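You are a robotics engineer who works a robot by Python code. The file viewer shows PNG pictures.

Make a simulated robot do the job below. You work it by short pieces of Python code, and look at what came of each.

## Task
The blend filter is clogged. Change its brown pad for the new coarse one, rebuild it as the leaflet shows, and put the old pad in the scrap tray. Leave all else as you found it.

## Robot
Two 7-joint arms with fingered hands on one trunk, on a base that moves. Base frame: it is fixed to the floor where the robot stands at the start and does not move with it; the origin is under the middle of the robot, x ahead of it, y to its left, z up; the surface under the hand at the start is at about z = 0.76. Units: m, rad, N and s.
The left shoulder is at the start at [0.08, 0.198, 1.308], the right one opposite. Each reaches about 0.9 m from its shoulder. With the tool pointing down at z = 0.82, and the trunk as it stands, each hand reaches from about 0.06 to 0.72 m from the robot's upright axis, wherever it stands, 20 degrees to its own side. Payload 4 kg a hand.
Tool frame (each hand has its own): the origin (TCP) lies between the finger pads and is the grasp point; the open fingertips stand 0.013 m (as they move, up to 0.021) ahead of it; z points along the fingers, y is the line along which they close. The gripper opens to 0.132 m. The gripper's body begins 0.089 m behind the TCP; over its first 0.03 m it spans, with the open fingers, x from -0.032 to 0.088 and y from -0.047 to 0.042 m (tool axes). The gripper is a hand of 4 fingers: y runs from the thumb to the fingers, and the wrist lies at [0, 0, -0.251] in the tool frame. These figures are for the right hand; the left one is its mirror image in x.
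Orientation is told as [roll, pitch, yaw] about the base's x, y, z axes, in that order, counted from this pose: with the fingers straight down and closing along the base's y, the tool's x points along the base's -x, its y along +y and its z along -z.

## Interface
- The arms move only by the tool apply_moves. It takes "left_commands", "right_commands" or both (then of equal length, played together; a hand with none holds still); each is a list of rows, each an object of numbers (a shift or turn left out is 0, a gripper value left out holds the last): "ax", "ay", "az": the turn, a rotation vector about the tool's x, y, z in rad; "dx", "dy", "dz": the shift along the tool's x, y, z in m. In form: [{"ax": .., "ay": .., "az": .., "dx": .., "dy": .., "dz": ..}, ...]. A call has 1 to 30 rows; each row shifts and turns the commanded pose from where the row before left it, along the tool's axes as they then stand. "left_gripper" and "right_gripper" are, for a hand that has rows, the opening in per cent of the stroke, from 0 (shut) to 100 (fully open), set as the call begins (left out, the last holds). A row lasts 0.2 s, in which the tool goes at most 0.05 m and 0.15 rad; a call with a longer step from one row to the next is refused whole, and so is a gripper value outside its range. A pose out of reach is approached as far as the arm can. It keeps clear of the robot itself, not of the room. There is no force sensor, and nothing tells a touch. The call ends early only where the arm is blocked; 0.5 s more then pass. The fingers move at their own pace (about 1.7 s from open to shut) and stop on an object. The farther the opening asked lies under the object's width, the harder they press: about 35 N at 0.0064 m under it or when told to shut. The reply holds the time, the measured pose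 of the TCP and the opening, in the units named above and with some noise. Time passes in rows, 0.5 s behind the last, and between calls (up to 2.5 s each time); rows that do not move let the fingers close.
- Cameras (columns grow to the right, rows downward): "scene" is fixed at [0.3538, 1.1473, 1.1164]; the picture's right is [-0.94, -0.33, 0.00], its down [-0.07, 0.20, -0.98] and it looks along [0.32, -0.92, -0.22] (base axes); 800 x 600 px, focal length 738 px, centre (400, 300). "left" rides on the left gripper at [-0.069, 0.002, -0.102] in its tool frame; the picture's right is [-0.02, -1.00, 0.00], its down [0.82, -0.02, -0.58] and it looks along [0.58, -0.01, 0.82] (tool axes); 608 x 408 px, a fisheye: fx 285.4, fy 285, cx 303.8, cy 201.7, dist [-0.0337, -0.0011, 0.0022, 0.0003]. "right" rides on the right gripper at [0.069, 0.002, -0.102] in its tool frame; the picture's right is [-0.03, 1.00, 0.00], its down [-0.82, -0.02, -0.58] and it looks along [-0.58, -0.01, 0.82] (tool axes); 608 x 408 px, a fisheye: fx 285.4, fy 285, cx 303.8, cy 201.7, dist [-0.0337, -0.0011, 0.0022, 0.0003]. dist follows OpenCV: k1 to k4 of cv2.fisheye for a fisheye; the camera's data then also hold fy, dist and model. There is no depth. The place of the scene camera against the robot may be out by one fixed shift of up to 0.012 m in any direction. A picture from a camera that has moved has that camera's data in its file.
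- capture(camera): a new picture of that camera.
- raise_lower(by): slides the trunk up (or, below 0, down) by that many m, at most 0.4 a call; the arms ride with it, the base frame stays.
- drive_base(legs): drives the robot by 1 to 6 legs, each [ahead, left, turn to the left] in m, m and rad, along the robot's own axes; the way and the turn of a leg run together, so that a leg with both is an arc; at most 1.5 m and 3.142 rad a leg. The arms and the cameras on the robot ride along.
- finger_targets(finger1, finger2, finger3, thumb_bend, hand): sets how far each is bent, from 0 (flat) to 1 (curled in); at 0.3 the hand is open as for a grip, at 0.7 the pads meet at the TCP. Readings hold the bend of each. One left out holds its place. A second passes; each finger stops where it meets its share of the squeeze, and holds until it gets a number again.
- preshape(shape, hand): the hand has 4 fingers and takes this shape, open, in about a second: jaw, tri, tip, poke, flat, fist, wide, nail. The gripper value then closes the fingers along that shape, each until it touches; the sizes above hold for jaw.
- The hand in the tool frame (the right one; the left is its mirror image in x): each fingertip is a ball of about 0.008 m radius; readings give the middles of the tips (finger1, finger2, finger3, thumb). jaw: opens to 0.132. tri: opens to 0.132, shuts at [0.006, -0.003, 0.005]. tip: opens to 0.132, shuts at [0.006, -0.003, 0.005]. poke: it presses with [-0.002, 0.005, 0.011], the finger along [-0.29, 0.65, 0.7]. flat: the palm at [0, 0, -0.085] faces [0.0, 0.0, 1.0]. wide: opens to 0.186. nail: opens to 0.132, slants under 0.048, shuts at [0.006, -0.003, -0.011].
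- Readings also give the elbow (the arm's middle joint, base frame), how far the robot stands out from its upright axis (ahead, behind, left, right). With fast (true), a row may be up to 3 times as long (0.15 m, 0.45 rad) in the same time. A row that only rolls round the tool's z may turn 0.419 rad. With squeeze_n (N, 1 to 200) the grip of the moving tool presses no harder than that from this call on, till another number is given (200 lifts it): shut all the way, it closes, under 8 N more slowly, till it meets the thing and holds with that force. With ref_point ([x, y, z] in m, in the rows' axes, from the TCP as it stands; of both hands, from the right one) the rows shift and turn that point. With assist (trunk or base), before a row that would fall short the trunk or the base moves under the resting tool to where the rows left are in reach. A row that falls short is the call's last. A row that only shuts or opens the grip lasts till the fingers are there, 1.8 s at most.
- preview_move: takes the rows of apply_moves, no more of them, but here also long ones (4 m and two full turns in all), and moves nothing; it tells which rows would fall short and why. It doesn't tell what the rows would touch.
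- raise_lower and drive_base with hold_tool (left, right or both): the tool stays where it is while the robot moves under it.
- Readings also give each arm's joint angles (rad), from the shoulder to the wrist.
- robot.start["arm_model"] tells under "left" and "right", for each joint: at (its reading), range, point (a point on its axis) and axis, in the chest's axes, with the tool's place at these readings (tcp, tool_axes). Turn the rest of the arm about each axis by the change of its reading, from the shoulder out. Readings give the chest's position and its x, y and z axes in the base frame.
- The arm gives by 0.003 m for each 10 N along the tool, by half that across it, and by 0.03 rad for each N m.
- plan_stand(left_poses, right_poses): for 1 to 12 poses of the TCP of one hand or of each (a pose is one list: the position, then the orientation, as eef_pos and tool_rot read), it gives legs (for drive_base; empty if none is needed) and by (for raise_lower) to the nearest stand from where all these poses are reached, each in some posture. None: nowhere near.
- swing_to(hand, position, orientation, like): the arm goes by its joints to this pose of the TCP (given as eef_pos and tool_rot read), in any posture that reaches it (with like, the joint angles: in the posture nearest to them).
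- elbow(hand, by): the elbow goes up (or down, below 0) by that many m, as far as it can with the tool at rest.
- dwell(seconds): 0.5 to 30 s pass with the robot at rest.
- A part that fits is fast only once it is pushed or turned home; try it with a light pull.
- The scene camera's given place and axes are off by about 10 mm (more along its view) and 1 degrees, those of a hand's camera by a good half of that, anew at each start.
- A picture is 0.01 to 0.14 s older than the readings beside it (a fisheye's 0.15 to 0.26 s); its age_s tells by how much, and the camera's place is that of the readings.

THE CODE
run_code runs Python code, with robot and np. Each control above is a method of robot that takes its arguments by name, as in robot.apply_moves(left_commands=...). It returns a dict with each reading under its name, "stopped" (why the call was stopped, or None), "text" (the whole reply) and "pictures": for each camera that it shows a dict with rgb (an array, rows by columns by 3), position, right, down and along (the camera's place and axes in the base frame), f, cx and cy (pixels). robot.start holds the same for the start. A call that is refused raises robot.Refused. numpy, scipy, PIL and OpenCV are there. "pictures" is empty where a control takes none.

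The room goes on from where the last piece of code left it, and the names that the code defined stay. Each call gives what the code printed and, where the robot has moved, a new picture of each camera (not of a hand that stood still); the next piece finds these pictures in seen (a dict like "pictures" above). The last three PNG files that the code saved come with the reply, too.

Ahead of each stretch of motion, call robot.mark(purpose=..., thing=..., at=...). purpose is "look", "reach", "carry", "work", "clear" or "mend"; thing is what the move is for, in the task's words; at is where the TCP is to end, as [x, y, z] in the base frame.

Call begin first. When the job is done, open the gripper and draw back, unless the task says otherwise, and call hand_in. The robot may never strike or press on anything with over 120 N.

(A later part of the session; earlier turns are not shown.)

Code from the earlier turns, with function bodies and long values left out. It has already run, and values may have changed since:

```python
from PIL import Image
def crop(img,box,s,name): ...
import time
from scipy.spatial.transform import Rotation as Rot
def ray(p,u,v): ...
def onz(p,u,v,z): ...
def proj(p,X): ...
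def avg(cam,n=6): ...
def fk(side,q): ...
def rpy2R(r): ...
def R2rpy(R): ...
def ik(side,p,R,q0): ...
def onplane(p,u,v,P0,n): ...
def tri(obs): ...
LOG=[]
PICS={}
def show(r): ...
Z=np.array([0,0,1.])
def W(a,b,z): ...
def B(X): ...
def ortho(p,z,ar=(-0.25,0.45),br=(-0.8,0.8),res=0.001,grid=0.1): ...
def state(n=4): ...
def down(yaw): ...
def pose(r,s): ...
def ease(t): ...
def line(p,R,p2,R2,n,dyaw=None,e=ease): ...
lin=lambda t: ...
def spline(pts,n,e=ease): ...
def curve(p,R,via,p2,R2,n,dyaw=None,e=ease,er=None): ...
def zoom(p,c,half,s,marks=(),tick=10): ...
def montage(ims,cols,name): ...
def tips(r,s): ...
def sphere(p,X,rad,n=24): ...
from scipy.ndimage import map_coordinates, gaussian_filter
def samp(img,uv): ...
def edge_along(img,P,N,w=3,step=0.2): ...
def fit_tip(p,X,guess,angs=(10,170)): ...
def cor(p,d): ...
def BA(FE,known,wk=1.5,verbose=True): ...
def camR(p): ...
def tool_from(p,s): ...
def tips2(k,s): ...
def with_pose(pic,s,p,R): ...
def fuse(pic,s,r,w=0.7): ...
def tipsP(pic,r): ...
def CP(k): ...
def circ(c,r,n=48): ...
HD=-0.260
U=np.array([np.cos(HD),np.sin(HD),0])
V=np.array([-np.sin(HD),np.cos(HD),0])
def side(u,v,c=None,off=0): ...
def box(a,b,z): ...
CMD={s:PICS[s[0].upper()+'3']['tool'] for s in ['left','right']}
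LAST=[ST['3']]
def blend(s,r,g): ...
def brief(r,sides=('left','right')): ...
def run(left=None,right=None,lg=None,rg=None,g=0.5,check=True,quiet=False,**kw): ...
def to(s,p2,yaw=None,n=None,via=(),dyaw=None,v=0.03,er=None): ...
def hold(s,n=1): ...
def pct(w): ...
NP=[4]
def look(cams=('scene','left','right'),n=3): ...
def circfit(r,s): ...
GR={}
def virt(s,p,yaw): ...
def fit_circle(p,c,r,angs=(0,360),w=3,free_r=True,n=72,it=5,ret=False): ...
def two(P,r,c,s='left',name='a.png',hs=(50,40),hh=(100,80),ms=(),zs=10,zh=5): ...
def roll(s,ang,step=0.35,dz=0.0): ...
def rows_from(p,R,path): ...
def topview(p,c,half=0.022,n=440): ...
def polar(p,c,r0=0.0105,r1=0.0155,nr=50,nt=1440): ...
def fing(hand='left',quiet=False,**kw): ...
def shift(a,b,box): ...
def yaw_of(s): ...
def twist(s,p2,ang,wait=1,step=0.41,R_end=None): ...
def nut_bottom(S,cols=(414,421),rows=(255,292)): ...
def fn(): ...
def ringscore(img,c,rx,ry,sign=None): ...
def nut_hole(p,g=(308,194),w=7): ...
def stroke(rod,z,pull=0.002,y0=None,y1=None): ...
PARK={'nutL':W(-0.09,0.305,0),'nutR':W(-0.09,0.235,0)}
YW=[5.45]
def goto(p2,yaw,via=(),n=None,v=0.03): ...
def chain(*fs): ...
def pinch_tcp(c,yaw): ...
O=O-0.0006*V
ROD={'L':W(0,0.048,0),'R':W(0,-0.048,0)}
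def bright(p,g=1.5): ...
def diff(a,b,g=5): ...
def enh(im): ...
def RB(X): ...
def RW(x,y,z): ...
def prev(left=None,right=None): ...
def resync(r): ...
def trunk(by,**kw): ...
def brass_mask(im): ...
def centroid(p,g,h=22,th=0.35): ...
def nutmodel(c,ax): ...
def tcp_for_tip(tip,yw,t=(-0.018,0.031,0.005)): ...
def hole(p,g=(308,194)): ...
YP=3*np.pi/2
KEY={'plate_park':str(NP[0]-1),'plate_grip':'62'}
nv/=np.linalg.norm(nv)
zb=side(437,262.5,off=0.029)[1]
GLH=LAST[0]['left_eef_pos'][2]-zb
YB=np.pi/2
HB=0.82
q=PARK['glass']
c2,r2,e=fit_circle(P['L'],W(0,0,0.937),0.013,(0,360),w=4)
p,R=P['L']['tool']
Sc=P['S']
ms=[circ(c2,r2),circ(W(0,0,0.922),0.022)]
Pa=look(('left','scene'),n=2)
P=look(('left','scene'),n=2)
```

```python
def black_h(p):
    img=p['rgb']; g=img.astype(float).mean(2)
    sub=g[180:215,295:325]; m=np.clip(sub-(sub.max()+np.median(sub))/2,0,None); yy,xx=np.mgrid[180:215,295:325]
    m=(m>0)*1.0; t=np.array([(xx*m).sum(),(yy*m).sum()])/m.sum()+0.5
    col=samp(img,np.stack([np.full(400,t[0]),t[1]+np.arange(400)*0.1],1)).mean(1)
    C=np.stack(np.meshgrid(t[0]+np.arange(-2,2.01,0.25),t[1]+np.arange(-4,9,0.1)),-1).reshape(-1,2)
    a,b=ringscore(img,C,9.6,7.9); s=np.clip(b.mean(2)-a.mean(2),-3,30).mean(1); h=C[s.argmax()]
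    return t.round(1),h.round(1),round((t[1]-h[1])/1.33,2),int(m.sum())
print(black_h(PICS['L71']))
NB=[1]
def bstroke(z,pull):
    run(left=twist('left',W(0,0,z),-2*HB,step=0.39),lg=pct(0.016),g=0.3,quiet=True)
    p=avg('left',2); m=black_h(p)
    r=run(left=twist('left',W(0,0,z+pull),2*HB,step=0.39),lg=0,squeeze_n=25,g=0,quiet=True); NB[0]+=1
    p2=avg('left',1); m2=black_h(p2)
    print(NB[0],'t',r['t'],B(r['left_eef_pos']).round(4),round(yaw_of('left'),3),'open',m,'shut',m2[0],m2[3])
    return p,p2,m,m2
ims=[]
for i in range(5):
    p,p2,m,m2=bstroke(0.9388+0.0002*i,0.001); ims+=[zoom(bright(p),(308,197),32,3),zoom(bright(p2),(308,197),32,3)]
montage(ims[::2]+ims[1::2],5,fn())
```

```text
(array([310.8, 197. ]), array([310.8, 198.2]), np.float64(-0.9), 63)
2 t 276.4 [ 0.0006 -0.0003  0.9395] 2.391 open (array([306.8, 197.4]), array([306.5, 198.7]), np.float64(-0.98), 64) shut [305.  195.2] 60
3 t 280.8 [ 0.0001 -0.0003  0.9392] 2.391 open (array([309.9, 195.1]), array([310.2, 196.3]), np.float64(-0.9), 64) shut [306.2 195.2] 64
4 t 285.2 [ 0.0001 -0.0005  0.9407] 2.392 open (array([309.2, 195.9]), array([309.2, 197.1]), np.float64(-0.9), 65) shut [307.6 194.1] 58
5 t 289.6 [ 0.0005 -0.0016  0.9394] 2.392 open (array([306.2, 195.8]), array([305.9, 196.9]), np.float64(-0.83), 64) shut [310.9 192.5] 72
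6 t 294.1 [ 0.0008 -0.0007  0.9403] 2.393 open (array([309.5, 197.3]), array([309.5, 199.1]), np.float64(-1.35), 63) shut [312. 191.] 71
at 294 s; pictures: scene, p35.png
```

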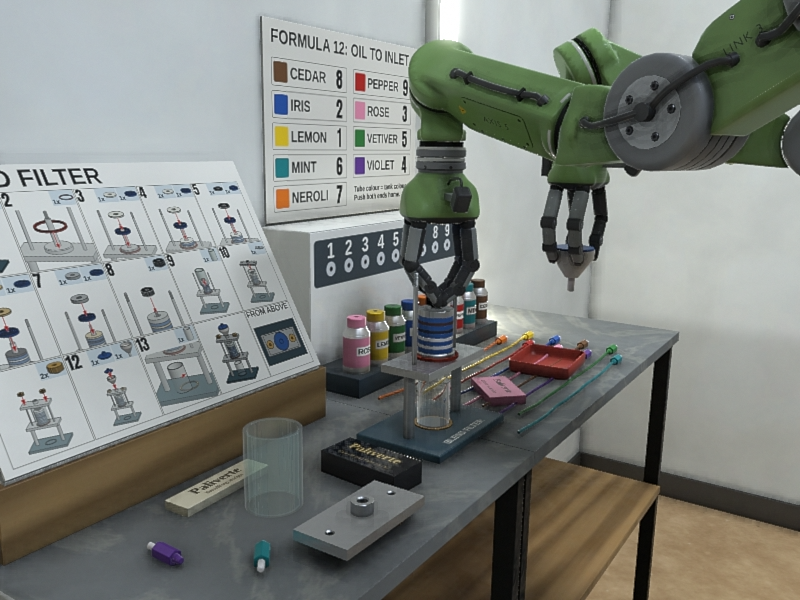

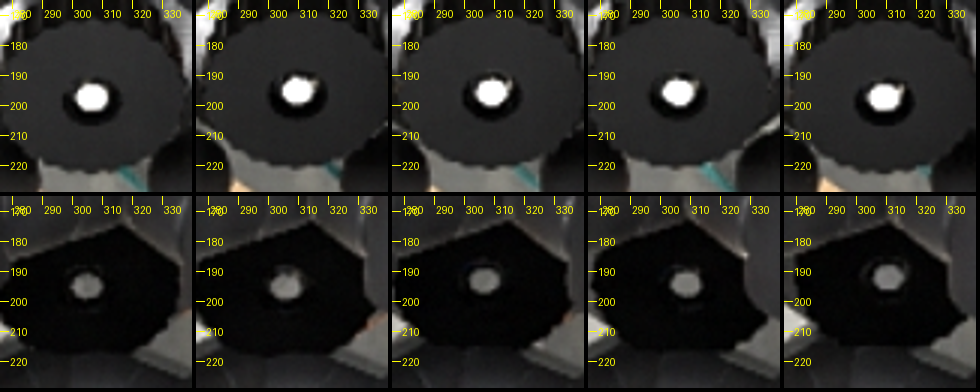

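```python
ims=[]
for i in range(2):
    p,p2,m,m2=bstroke(0.9385,0.0003); ims+=[zoom(bright(p),(308,197),36,5),zoom(bright(p2),(308,197),36,5)]
montage(ims,4,fn())
```

```text
7 t 298.6 [ 0.0009 -0.0004  0.9385] 2.393 open (array([307.1, 195.1]), array([307.1, 196.4]), np.float64(-0.98), 65) shut [309.9 195.3] 65
8 t 303.0 [-0.0005 -0.0006  0.9389] 2.393 open (array([309.4, 196.2]), array([309.2, 197.4]), np.float64(-0.9), 63) shut [308.9 196.1] 68
at 303 s; pictures: scene, p36.png
```

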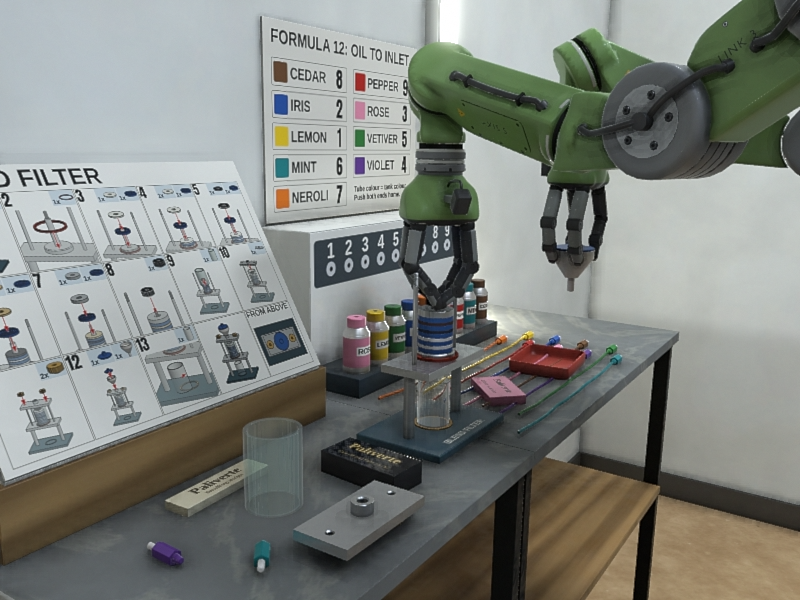

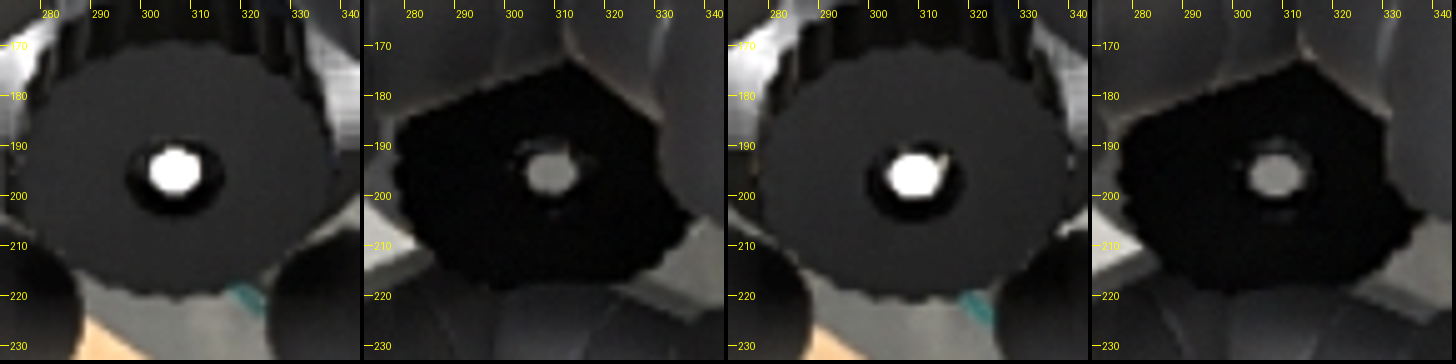

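```python
REF=np.array([-0.018,0,0.0]); HP=1.22
def proll(c,ang,step=0.36,wait=0,quiet=True,g=0.0,**kw):
    """turn about the pinch axis, which is first brought to c"""
    p,R=CMD['left']; a=p+R@REF; y=R2rpy(R)[2]; path=[(a,R)]*wait
    dist=np.linalg.norm(np.array(c)-a); m=int(np.ceil(dist/0.01)) if dist>1e-5 else 0; s=np.sign(ang); a0=0
    for i in range(1,m+1):
        a0=s*min(abs(ang),0.12*i); path.append((a+(np.array(c)-a)*i/m,down(y+a0)))
    R1=path[-1][1] if path else R; n=int(np.ceil(abs(ang-a0)/step))
    for i in range(1,n+1): path.append((np.array(c),R1@Rot.from_rotvec([0,0,-(ang-a0)*i/n]).as_matrix()))
    rows=rows_from(a,R,path)
    pv=robot.preview_move(left_commands=rows,ref_point=REF.tolist())
    if 'short' in pv['text']: raise RuntimeError(pv['text'])
    r=robot.apply_moves(left_commands=rows,ref_point=REF.tolist(),**kw); LOG.append(r); LAST[0]=r
    CMD['left']=(path[-1][0]-path[-1][1]@REF,path[-1][1]); YW[0]+=ang
    if not quiet or r['stopped']: brief(r,['left'])
    if r['stopped']: CMD['left']=pose(r,'left'); raise RuntimeError(r['stopped'])
    blend('left',r,g); return r
def axisB(r): p,R=pose(r,'left'); return B(p+R@REF).round(4)
robot.mark(purpose='mend',thing='black stack nut (stronger grip)',at=pinch_tcp(W(0,0,0.94),YB-HP).tolist())
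fing(finger1=0.58,thumb_bend=0.58,finger2=0.3,finger3=0.3)
r=proll(W(0,0,0.940),YB-HP-yaw_of('left'),wait=2,quiet=False,g=0.3,squeeze_n=40); print(axisB(r))
Pa=look(('left','scene'),n=2)
r=fing(finger1=0.85,thumb_bend=0.85)
robot.mark(purpose='work',thing='black stack nut (unscrew)',at=pinch_tcp(W(0,0,0.94),YB+HP).tolist())
r=proll(W(0,0,0.940),2*HP,step=0.25,quiet=False); print(axisB(r))
P=look(('left','scene'),n=2)
montage([zoom(bright(Pa['L']),(304,160),(70,50),4,tick=20),zoom(bright(P['L']),(304,160),(70,50),4,tick=20),zoom(bright(Pa['S'],1.3),(437,285),(46,33),6),zoom(bright(P['S'],1.3),(437,285),(46,33),6)],2,fn())
```

```text
t 304.3 stopped None
left B [ 0.0004 -0.0011  0.9377] err [ 0.0004 -0.0011 -0.0011] tilt [0.004 0.   ] yaw 2.393 roterr [-0.002  0.003  0.   ] w 0.0425 j [-0.323, -0.03, 0.803, 1.07, 2.283, 2.332, 0.264]
   tips [[-0.0184, 0.028, 0.005], [0.0183, 0.0521, 0.0105], [0.018, -0.0462, 0.012], [-0.0193, -0.0294, 0.0047]] [0.58, 0.43, 0.46, 0.57]
Traceback (most recent call last):
  File "code77", line 22, in <module>
    r=proll(W(0,0,0.940),YB-HP-yaw_of('left'),wait=2,quiet=False,g=0.3,squeeze_n=40); print(axisB(r))
  File "code77", line 14, in proll
    r=robot.apply_moves(left_commands=rows,ref_point=REF.tolist(),**kw); LOG.append(r); LAST[0]=r
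Refused: row 5 steps farther than a row can; nothing moved
at 304 s; pictures: scene, left
```

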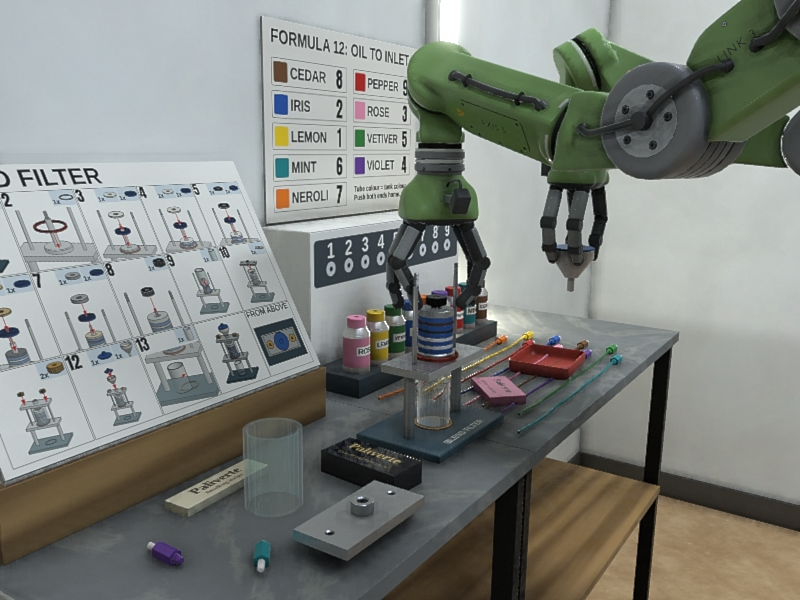

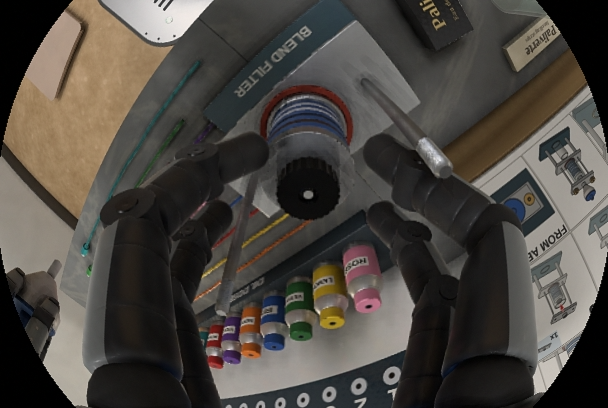

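```python
r=proll(W(0,0,0.940),YB-HP-yaw_of('left'),step=0.148,wait=2,quiet=False,g=0.3,squeeze_n=40); print(axisB(r))
Pa=look(('left','scene'),n=2)
r=fing(finger1=0.85,thumb_bend=0.85)
robot.mark(purpose='work',thing='black stack nut (unscrew)',at=pinch_tcp(W(0,0,0.94),YB+HP).tolist())
r=proll(W(0,0,0.940),2*HP,step=0.148,quiet=False); print(axisB(r))
P=look(('left','scene'),n=2)
montage([zoom(bright(Pa['L']),(304,160),(70,50),4,tick=20),zoom(bright(P['L']),(304,160),(70,50),4,tick=20),zoom(bright(Pa['S'],1.3),(437,285),(46,33),6),zoom(bright(P['S'],1.3),(437,285),(46,33),6)],2,fn())
```

```text
t 308.2 stopped None
left B [-0.0162 -0.0072  0.9399] err [ 0.0007 -0.001  -0.0001] tilt [-0.003  0.005] yaw 0.352 roterr [-0.003  0.005  0.001] w 0.0442 j [-0.349, -0.192, 1.1, 0.862, 2.358, 2.217, -1.677]
   tips [[-0.0171, 0.0287, 0.0053], [0.0179, 0.0744, 0.0051], [0.0179, -0.0742, 0.0047], [-0.0193, -0.0294, 0.0047]] [0.57, 0.3, 0.3, 0.57]
[ 0.0007 -0.001   0.9398]
look 73
t 309.6 stopped None
left B [-0.0145 -0.0101  0.9382] err [ 0.0022 -0.0036 -0.0018] tilt [0.003 0.   ] yaw 0.345 roterr [ 0.004 -0.001 -0.006] w 0.0198 j [-0.356, -0.192, 1.098, 0.866, 2.358, 2.21, -1.674]
   tips [[-0.0182, 0.0252, 0.0043], [0.0179, 0.0744, 0.0051], [0.0179, -0.0742, 0.0047], [-0.0183, -0.0101, 0.0007]] [0.6, 0.3, 0.3, 0.65]
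t 313.5 stopped None
left B [ 0.0171 -0.0056  0.9403] err [0.0002 0.0006 0.0003] tilt [ 0.004 -0.001] yaw 2.795 roterr [-0.003  0.003  0.004] w 0.0067 j [-0.325, 0.093, 0.663, 1.096, 2.269, 2.353, 0.653]
   tips [[-0.0181, 0.0117, 0.0004], [0.0179, 0.0744, 0.0051], [0.0179, -0.0742, 0.0047], [-0.018, 0.0183, -0.0198]] [0.7, 0.3, 0.3, 0.91]
[0.0002 0.0005 0.9403]
look 74
at 314 s; pictures: scene, right, left, p37.png
```

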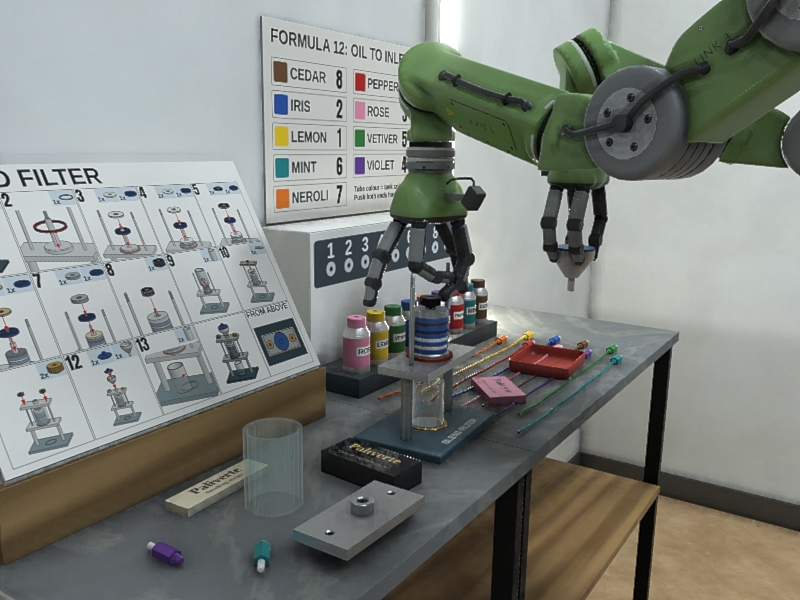

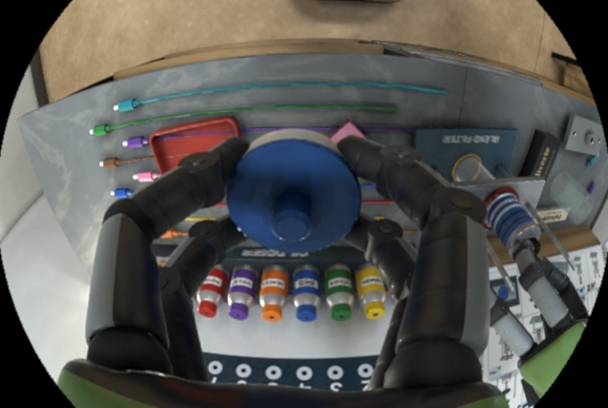

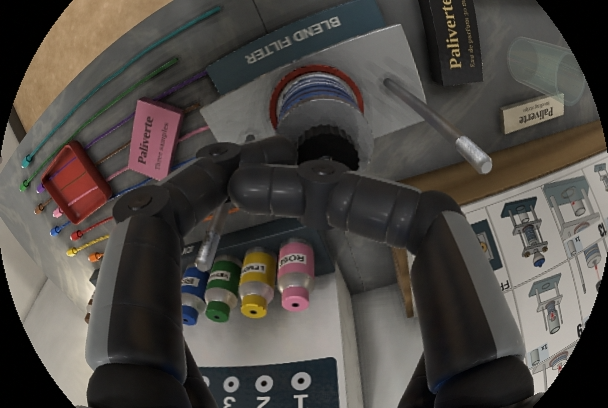

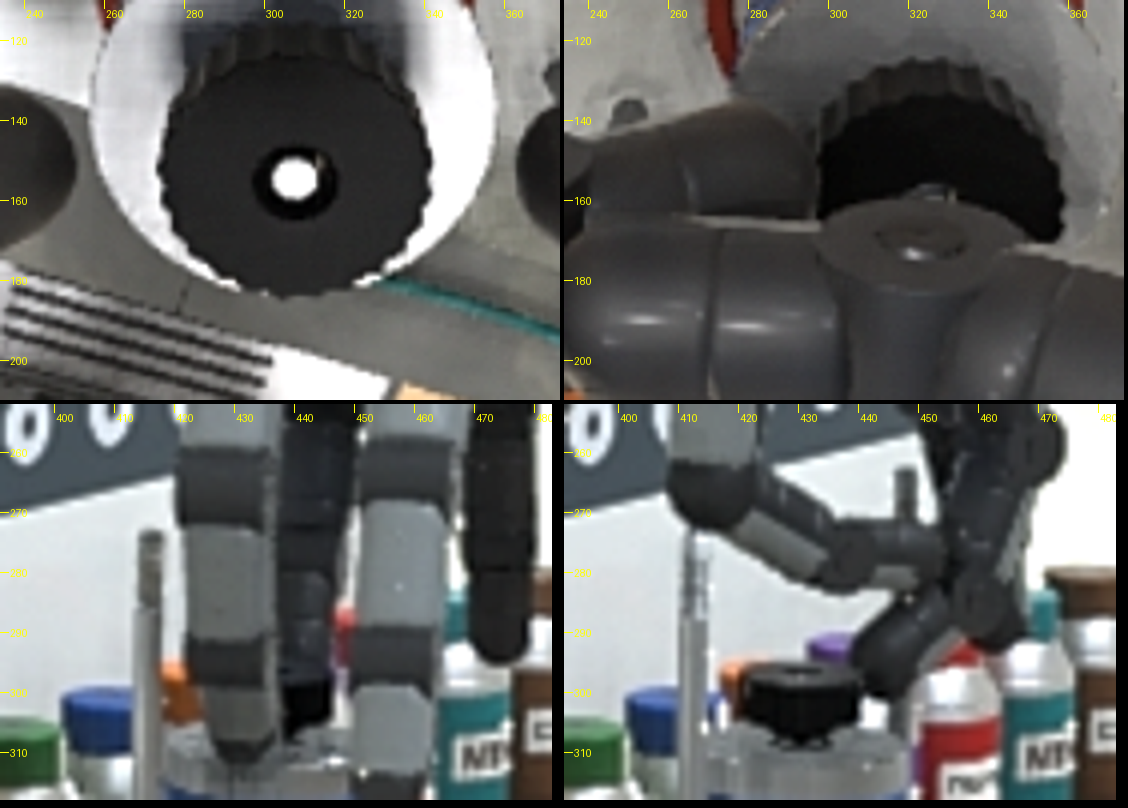

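```python
print(LAST[0]['right_grip_width'],LAST[0]['right_fingertips'],LAST[0]['right_bend'])
robot.mark(purpose='mend',thing='black stack nut (lift off, new grip)',at=(CMD['left'][0]+Z*0.025).tolist())
r=run(left=goto(CMD['left'][0]+Z*0.025,YW[0],n=3),squeeze_n=15)
r=fing(finger1=0.58,thumb_bend=0.58)
print(r['right_grip_width'],r['right_fingertips'],r['right_bend'])
P=look(n=4)
montage([zoom(P['S'],(430,380),(80,120),4,tick=20),zoom(PICS['S63'],(430,380),(80,120),4,tick=20)],2,fn())
montage([zoom(P['R'],(295,195),(90,70),4,tick=20),zoom(PICS['R5'],(295,195),(90,70),4,tick=20)],2,fn())
```

```text
0.0372 [[0.0179, 0.0245, 0.0034], [-0.0183, 0.0252, 0.0045], [-0.0171, -0.0244, 0.0037], [0.0182, -0.0239, 0.0056]] [0.6, 0.6, 0.61, 0.59]
t 314.6 stopped None
left B [ 0.0171 -0.0043  0.967 ] err [0.0002 0.0018 0.002 ] tilt [0.004 0.001] yaw 2.793 roterr [-0.004  0.001  0.004] w 0.0068 j [-0.323, 0.079, 0.74, 1.107, 2.168, 2.491, 0.548]
   tips [[-0.0181, 0.0117, 0.0004], [0.0179, 0.0744, 0.0051], [0.0179, -0.0742, 0.0047], [-0.018, 0.0183, -0.0198]] [0.7, 0.3, 0.3, 0.91]
t 315.8 stopped None
left B [ 0.0172 -0.0044  0.967 ] err [0.0002 0.0008 0.001 ] tilt [0.003 0.   ] yaw 2.791 roterr [-0.001  0.001  0.   ] w 0.0375 j [-0.323, 0.079, 0.74, 1.105, 2.168, 2.491, 0.546]
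   tips [[-0.0177, 0.0296, 0.0047], [0.0179, 0.0744, 0.0051], [0.0179, -0.0742, 0.0047], [-0.0178, -0.0231, 0.0052]] [0.57, 0.3, 0.3, 0.61]
0.0372 [[0.0179, 0.0245, 0.0034], [-0.0183, 0.0252, 0.0045], [-0.0171, -0.0244, 0.0037], [0.0182, -0.0239, 0.0056]] [0.6, 0.6, 0.61, 0.59]
look 75
at 316 s; pictures: scene, left, p38.png, p39.png
```

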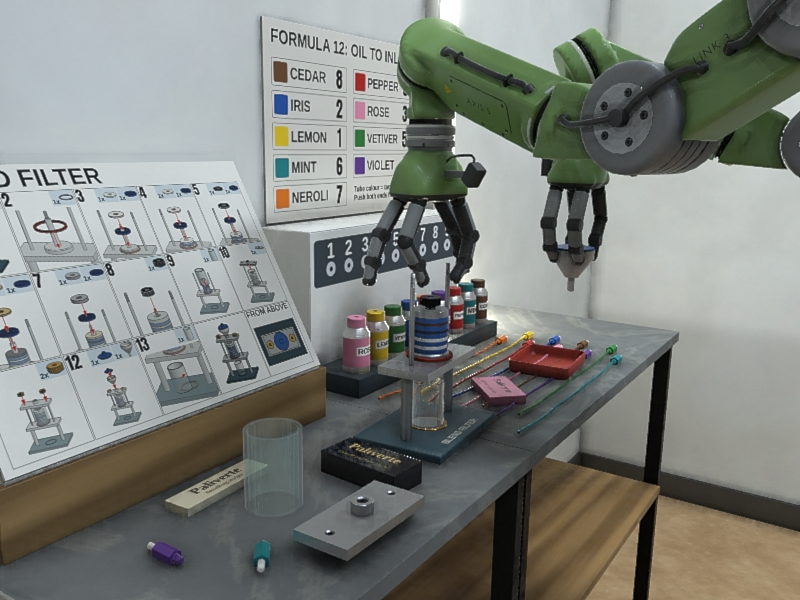

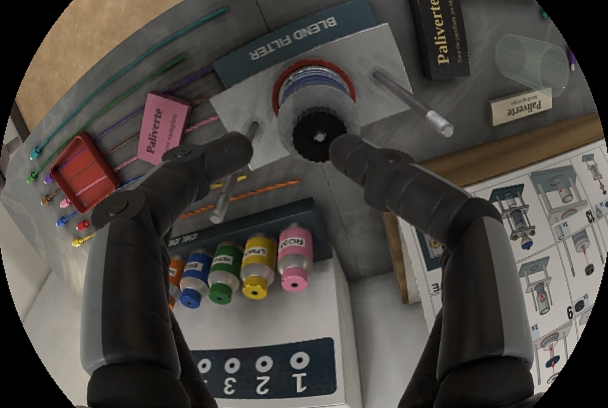

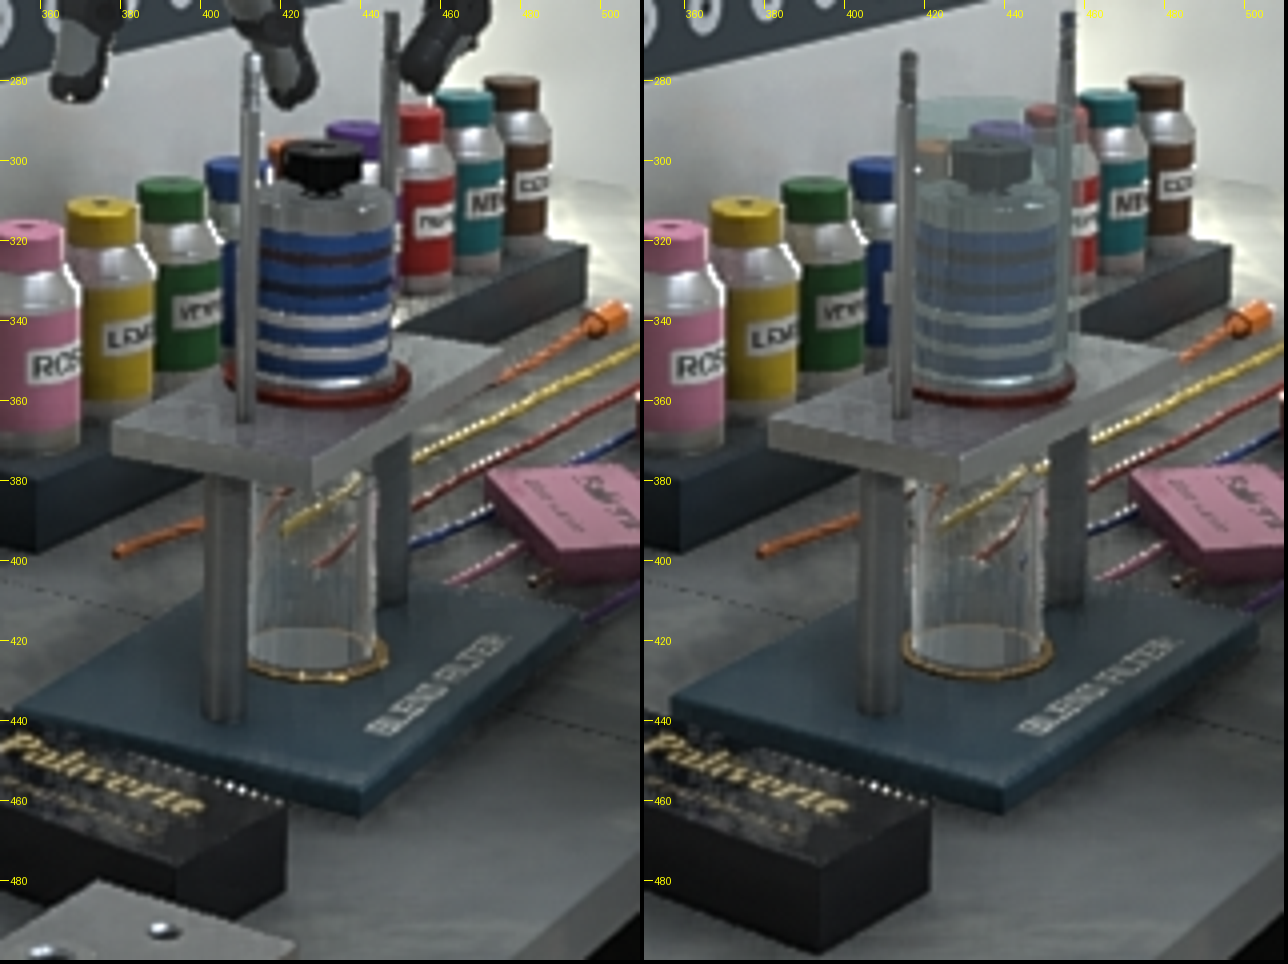

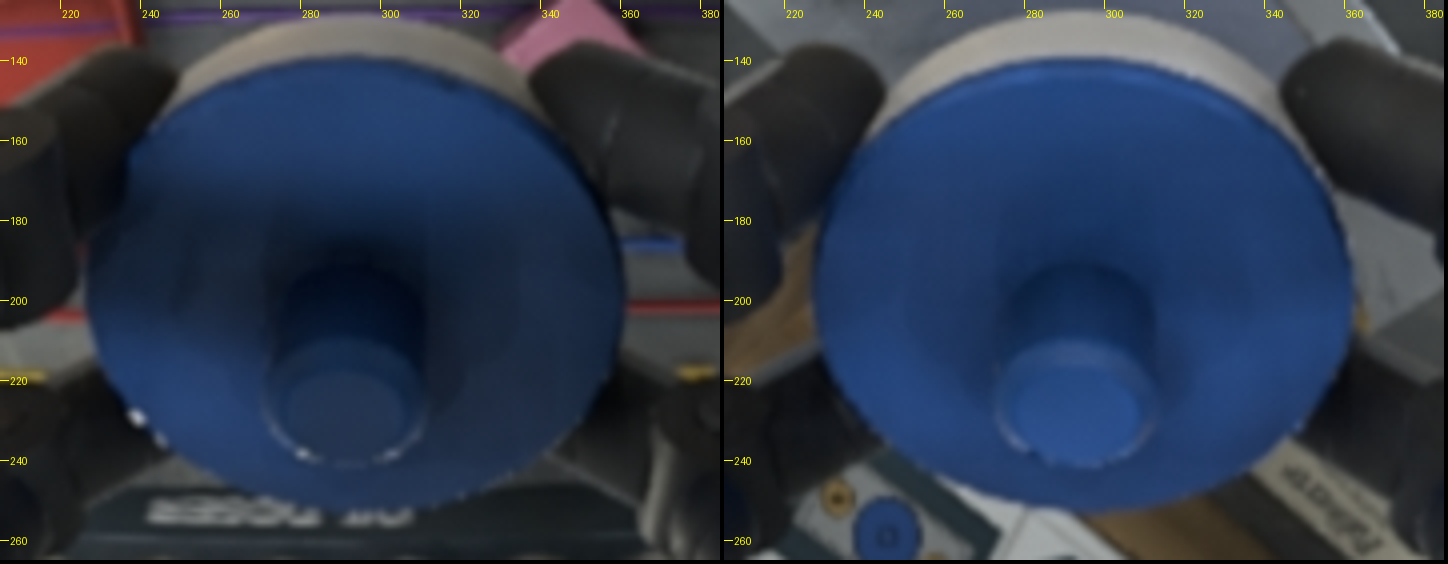

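```python
montage([zoom(bright(P['L']),(319,137),30,7,tick=10),zoom(P['L'],(444,130),15,14,tick=5),zoom(P['L'],(217,217),15,14,tick=5),zoom(P['S'],(430,280),(30,30),7,tick=5)],4,fn())
# knurl phase in the open pictures of strokes 2..8
def phase(img,c,s):
    t=np.radians(np.linspace(-150,-30,240)); out=[]
    g=img.astype(float).mean(2)
    for k in np.linspace(2.5,7,8):
        x=c[0]+30.3*s*np.cos(t); y=c[1]+(25.2*np.sin(t)-k)*s
        v=map_coordinates(g,[y,x],order=1,mode='nearest'); out.append(v-gaussian_filter(v,15))
    v=np.mean(out,0); return [(n,round(float(np.degrees(np.angle((v*np.exp(-1j*n*t)).sum()))/n),1),round(float(abs((v*np.exp(-1j*n*t)).mean())),2)) for n in (24,)]
for k in ['L71']:
    t,h,_,_=black_h(PICS[k]); print(k,phase(bright(PICS[k]),h,1))
for im,h in [(ims[0],(307.1,196.4)),(ims[2],(309.2,197.4))]:
    print(phase(np.array(im),((h[0]-272)*5,(h[1]-161)*5),5))
A=np.array(Image.open('p35.png'))
for i,h in enumerate([(306.5,198.7),(310.2,196.3),(309.2,197.1),(305.9,196.9),(309.5,198.6)]):
    print(i+2,phase(A,((h[0]-276)*3+196*i,(h[1]-165)*3),3))
rows_=[]
for k in ['L66','L70','L71','L73']:
    p=CP(k); c2,r2,e=fit_circle(p,W(0,0,0.937),0.0128,(0,360),w=4); 
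    im=polar(p,c2,0.010,0.016,nr=80).astype(float); im=np.clip((im/255)**0.5*300,0,255).astype(np.uint8); im[:,::60]=im[:,::60]//2+[127,0,0]; rows_.append(im); rows_.append(np.zeros((6,1440,3),np.uint8))
Image.fromarray(np.vstack(rows_)).save(fn())
```

```text
L71 [(24, -5.5, 2.26)]
[(24, -6.1, 2.55)]
[(24, 7.1, 2.08)]
2 [(24, 7.1, 3.14)]
3 [(24, -4.7, 0.28)]
4 [(24, -6.9, 1.13)]
5 [(24, -7.1, 3.17)]
6 [(24, -4.6, 2.15)]
at 316 s; pictures: p40.png, p41.png
```

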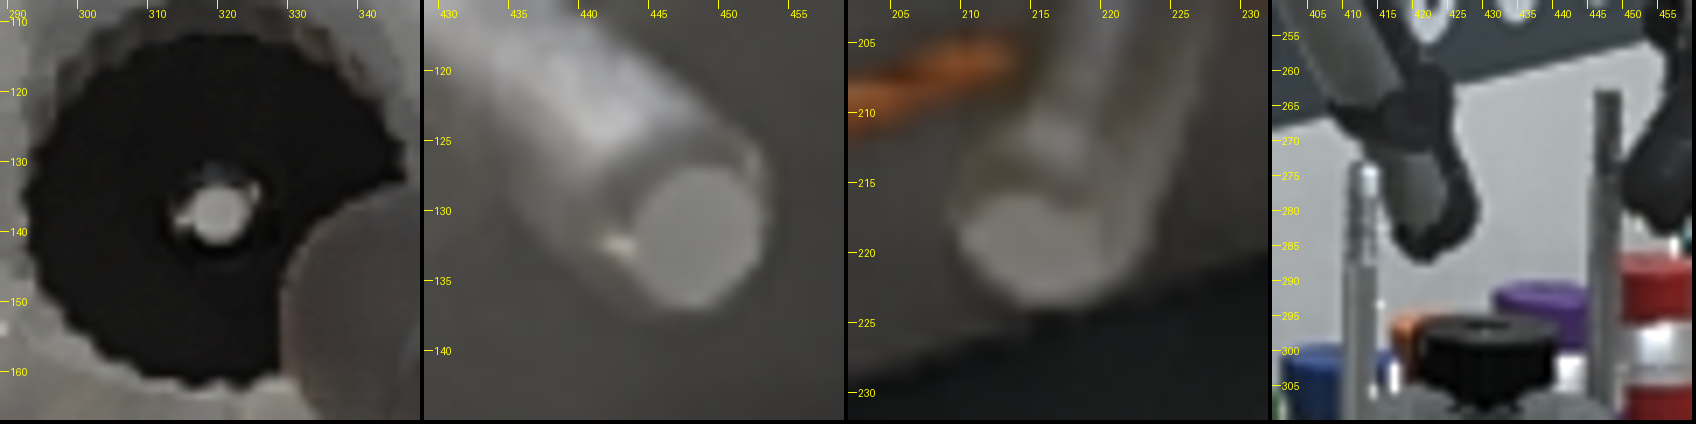

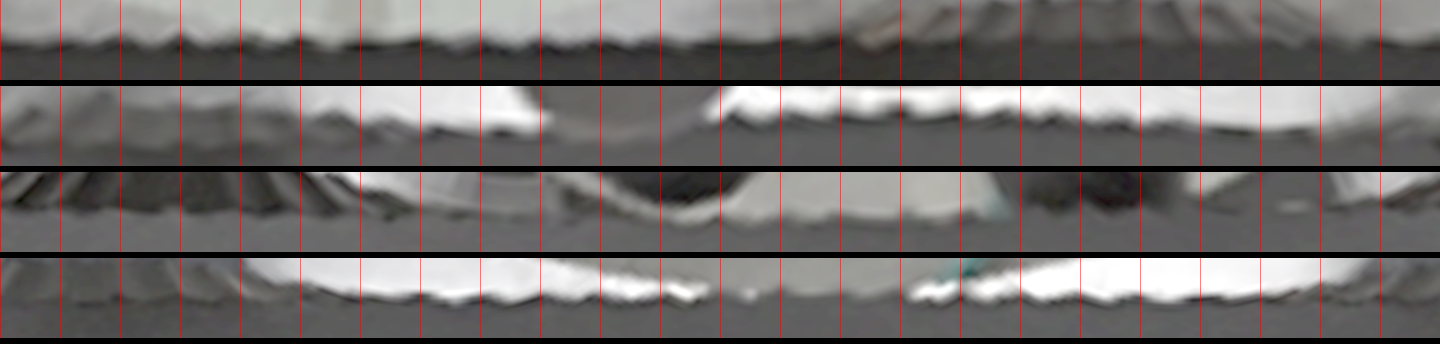

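```python
XL,e1=tri([(P['L'],448.5,132),(P['S'],413,273.4)]); XR,e2=tri([(P['L'],215.5,219.7),(P['S'],448,263.2)]); XC,e3=tri([(P['L'],320.2,137.6),(P['S'],430.7,296.8)])
print(B(XL).round(4),e1,B(XR).round(4),e2,B(XC).round(4),e3)
d=XL-XR; dyaw=np.arctan2(-d@U,d@V); print('turned by',dyaw,np.linalg.norm(d[:2]))
for nm,uv,z in [('platL',(378.2,366.2),0.8605),('platNL',(428.2,375.3),0.8605),('platNR',(475.5,347.7),0.8605)]: print(nm,B(onz(P['S'],*uv,z)).round(4))
O0,HD0,U0,V0=O.copy(),HD,U.copy(),V.copy()
def W0(a,b,z): return O0+a*U0+b*V0+z*Z
def set_frame(c,hd):
    global O,HD,U,V,ROD
    YW[0]-=hd-HD; O=np.array([c[0],c[1],0.]); HD=hd; U=np.array([np.cos(HD),np.sin(HD),0]); V=np.array([-np.sin(HD),np.cos(HD),0])
    ROD={'L':W(0,0.048,0),'R':W(0,-0.048,0),'C':W(0,0,0)}
set_frame((XL+XR+2*XC)/4,HD+dyaw)
ms=[circ(W(0,0,0.922),0.022),box(0.034,0.070,0.8605),circ(W(0,0,0.937),0.0128),circ(ROD['L']+Z*0.973,0.002,12),circ(ROD['R']+Z*0.973,0.002,12)]
montage([zoom(P['L'],(320,130),(150,110),4,[proj(P['L'],m) for m in ms],tick=20),zoom(P['S'],(430,325),(60,70),6,[proj(P['S'],m) for m in ms])],2,fn())
```

```text
[0.0007 0.0547 0.9743] [array([-2.2, -2.9]), array([-0.9, -0.7])] [ 0.0104 -0.0433  0.9725] [array([-1.5, -1.4]), array([-0.7, -0.2])] [0.0048 0.0064 0.9376] [array([-1.4, -1.4]), array([-0.7, -0.3])]
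turned by 0.09816643933705177 0.09849105558678764
platL [0.0322 0.0758 0.8605]
platNL [-0.0341  0.0698  0.8605]
platNR [-0.0221 -0.0678  0.8605]
at 316 s; pictures: none, as the robot has not moved
```

```python
def msave(ims,cols):
    f=fn(); montage(ims,cols,f); time.sleep(0.3); return f
msave([zoom(P['L'],(320,130),(150,110),3,[proj(P['L'],m) for m in ms],tick=20),zoom(P['S'],(430,325),(60,70),5,[proj(P['S'],m) for m in ms])],2)
```

```text
at 316 s; pictures: p43.png
```

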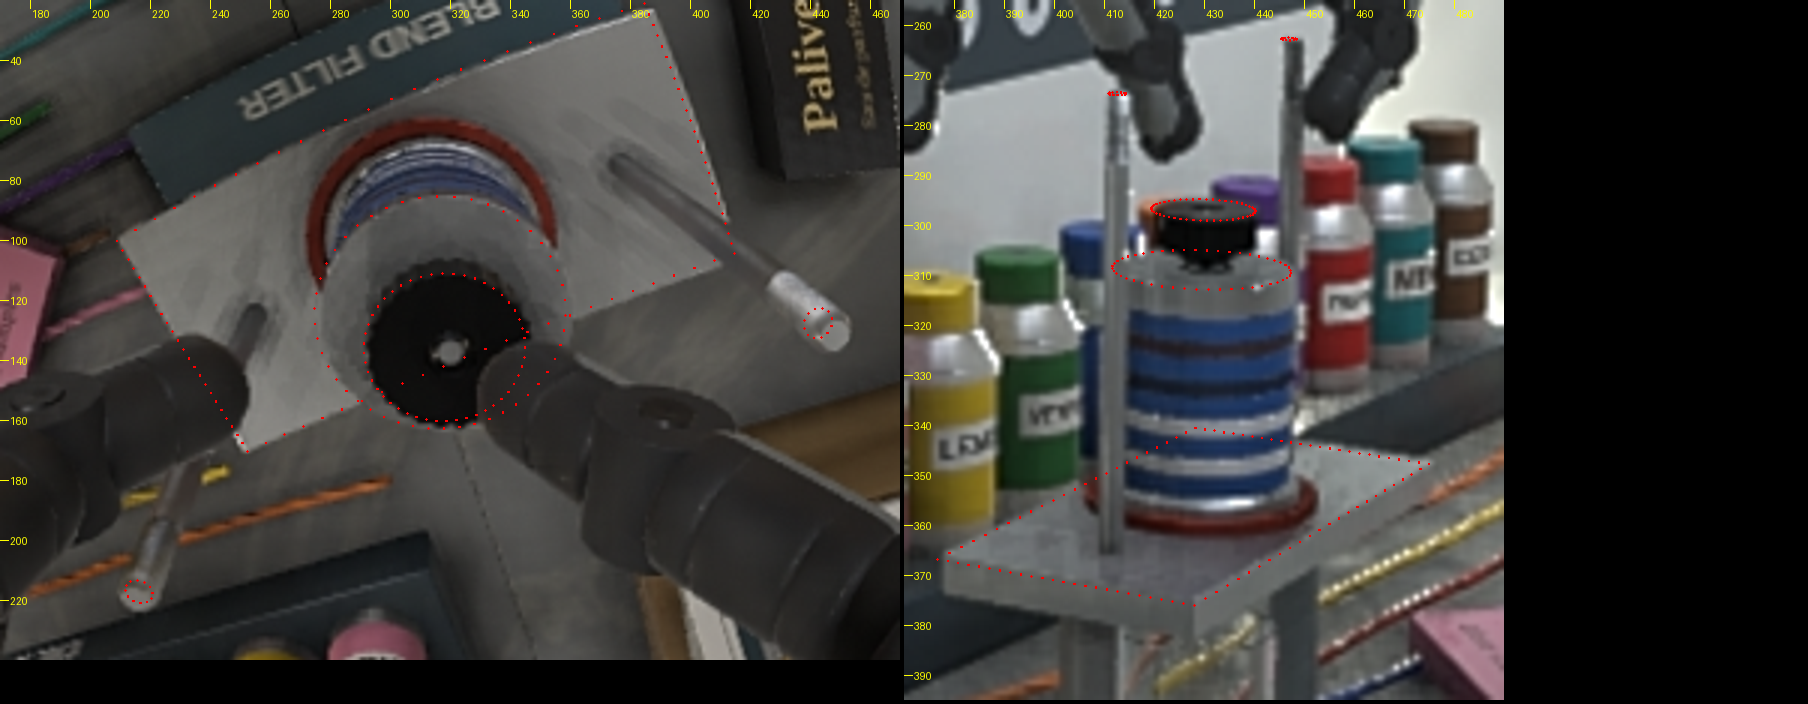

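```python
REF=np.array([0.018,0,0.0])
def ptcp(c,yaw): return np.array(c)-down(HD+yaw)@REF
robot.mark(purpose='mend',thing='black stack nut (new grip)',at=ptcp(W(0,0,0.94),YB-HP).tolist())
y0=YB-HP
r=run(left=chain(lambda:goto(CMD['left'][0]+Z*0.028,YW[0],n=2),lambda:goto(ptcp(W(0,0,0.993),y0),y0)),quiet=True)
r=fing(finger1=0.3,thumb_bend=0.3,finger2=0.58,finger3=0.58)
r=run(left=goto(ptcp(W(0,0,0.9405),y0),y0,n=7),squeeze_n=36); print(axisB(r))
Pa=look(('left','scene'),n=3)
c2,r2,e=fit_circle(Pa['L'],W(0,0,0.937),0.0128,(100,330),w=4); p,R=Pa['L']['tool']; print(B(c2).round(4),r2,e,'in tool',(R.T@(c2-p)).round(4))
msave([zoom(bright(Pa['L']),(304,225),(70,45),5,[proj(Pa['L'],circ(c2,r2))],tick=20),zoom(bright(Pa['S'],1.3),(430,285),(56,37),6)],2)
```

```text
t 321.4 stopped None
left B [0.0174 0.0053 0.99  ] err [ 0.0003 -0.0006 -0.0015] tilt [-0.004  0.002] yaw 0.352 roterr [-0.001  0.001  0.003] w 0.0968 j [-0.281, -0.082, 1.215, 0.709, 2.288, 2.325, -1.719]
   tips [[-0.0176, 0.0559, 0.0059], [0.0178, 0.0476, 0.0104], [0.0171, -0.0502, 0.0106], [-0.018, -0.0555, 0.0079]] [0.41, 0.45, 0.44, 0.44]
t 323.3 stopped None
left B [0.0158 0.0067 0.9423] err [-0.0011  0.0005  0.0018] tilt [ 0.002 -0.003] yaw 0.351 roterr [ 0.003 -0.003  0.   ] w 0.1343 j [-0.284, -0.073, 1.096, 0.71, 2.391, 2.152, -1.606]
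   tips [[-0.0174, 0.0737, 0.0046], [0.0183, 0.0299, 0.005], [0.0188, -0.0301, 0.0067], [-0.0182, -0.0753, 0.0051]] [0.3, 0.57, 0.57, 0.31]
[-0.0011  0.0005  0.9422]
look 76
[-0.0017 -0.0006  0.937 ] 0.013439622770861746 0.2633537454316987 in tool [ 0.0189 -0.0009  0.0051]
at 323 s; pictures: scene, left, p44.png
```

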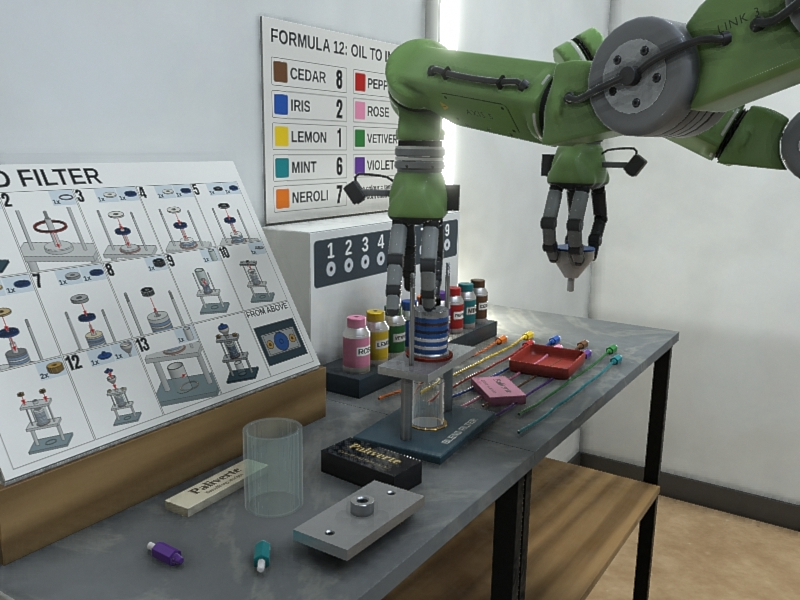

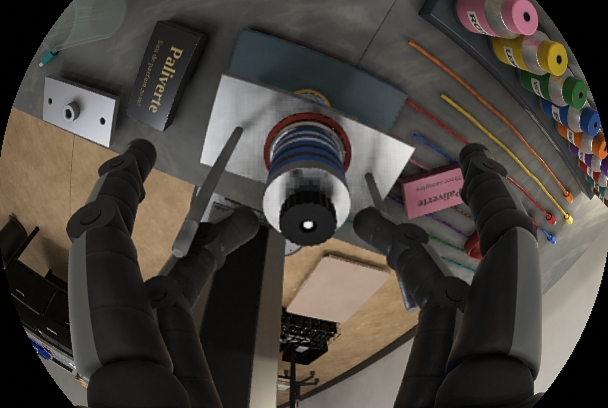

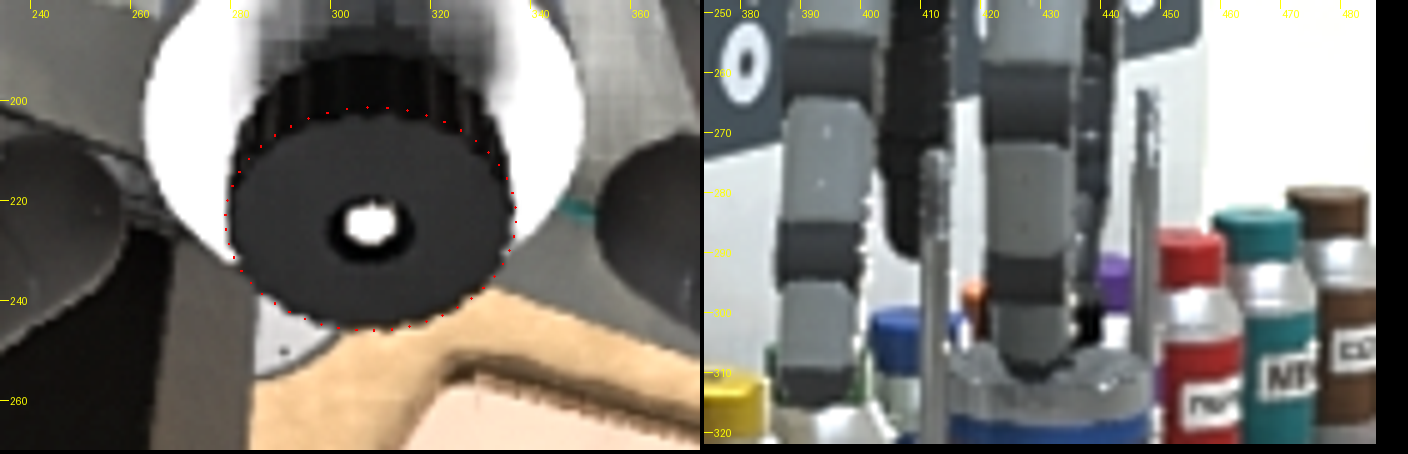

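```python
set_frame(W(-0.001,-0.0006,0),HD)
r=run(left=goto(ptcp(W(0,0,0.9395),y0),y0,n=1),quiet=True)
r=fing(finger2=0.72,finger3=0.72); print(axisB(r))
Pb=look(('left','scene'),n=2)
msave([zoom(bright(Pb['L']),(304,225),(70,45),4,tick=20),zoom(bright(Pb['S'],1.3),(430,285),(56,36),5)],2)
```

```text
t 325.3 stopped None
left B [0.0168 0.0061 0.9403] err [0.0003 0.0005 0.0012] tilt [ 0.002 -0.001] yaw 0.351 roterr [0.001 0.001 0.   ] w 0.1353 j [-0.286, -0.07, 1.093, 0.71, 2.395, 2.149, -1.602]
   tips [[-0.0174, 0.0737, 0.0046], [0.0177, 0.0179, 0.007], [0.0183, -0.018, 0.0066], [-0.0181, -0.0778, 0.0048]] [0.3, 0.63, 0.63, 0.3]
[-0.0001 -0.0001  0.9403]
look 77
at 325 s; pictures: scene, p45.png
```

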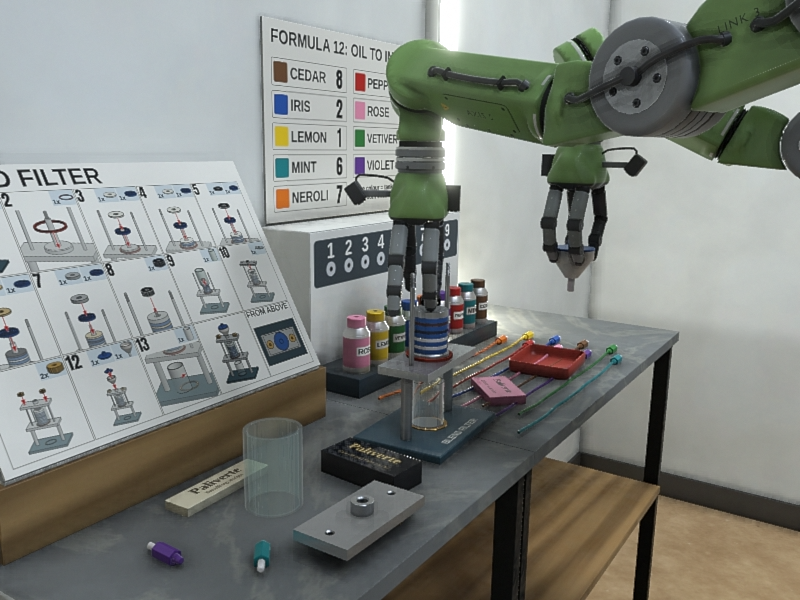

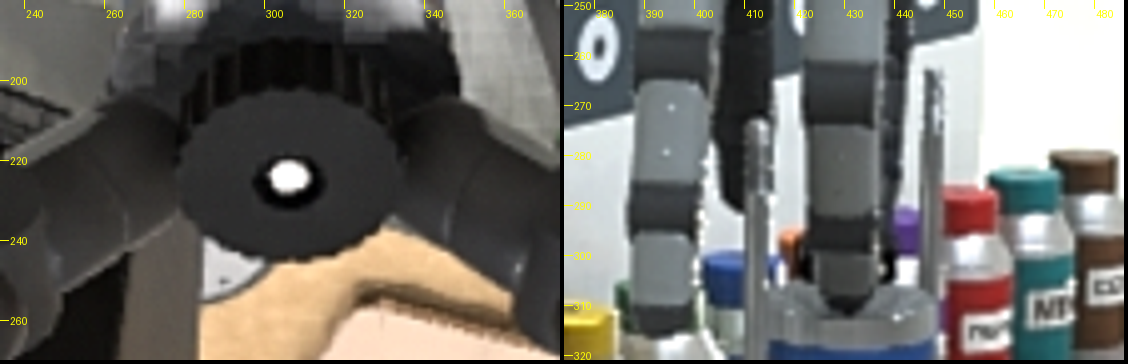

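```python
robot.mark(purpose='work',thing='black stack nut (unscrew)',at=ptcp(W(0,0,0.94),YB+HP).tolist())
r=proll(W(0,0,0.9395),1.18,step=0.148,quiet=False); print(axisB(r))
P=look(('left','scene'),n=3)
print('stand shift px',shift(Pb['S']['rgb'],P['S']['rgb'],(372,360,386,378)),shift(Pb['S']['rgb'],P['S']['rgb'],(432,450,450,468)))
def gam(p): return np.clip((p['rgb']/255.)**0.55*290,0,255).astype(np.uint8)
msave([zoom(gam(Pb['L']),(306,220),(45,36),7,tick=10),zoom(gam(P['L']),(306,220),(45,36),7,tick=10)],2)
```

```text
t 327.6 stopped None
left B [0.0019 0.0148 0.9397] err [ 0.0012 -0.0032  0.0002] tilt [0.002 0.005] yaw 1.527 roterr [-0.004  0.003 -0.004] w 0.1353 j [-0.271, -0.106, 0.977, 0.935, 2.327, 2.267, -0.515]
   tips [[-0.0174, 0.0737, 0.0046], [0.0176, 0.0155, 0.0073], [0.0182, -0.0175, 0.007], [-0.0181, -0.0778, 0.0048]] [0.3, 0.64, 0.64, 0.3]
[ 0.0011 -0.0032  0.9398]
look 78
stand shift px [-0.02 -0.02] [-0.   -0.01]
at 328 s; pictures: scene, left, p46.png
```

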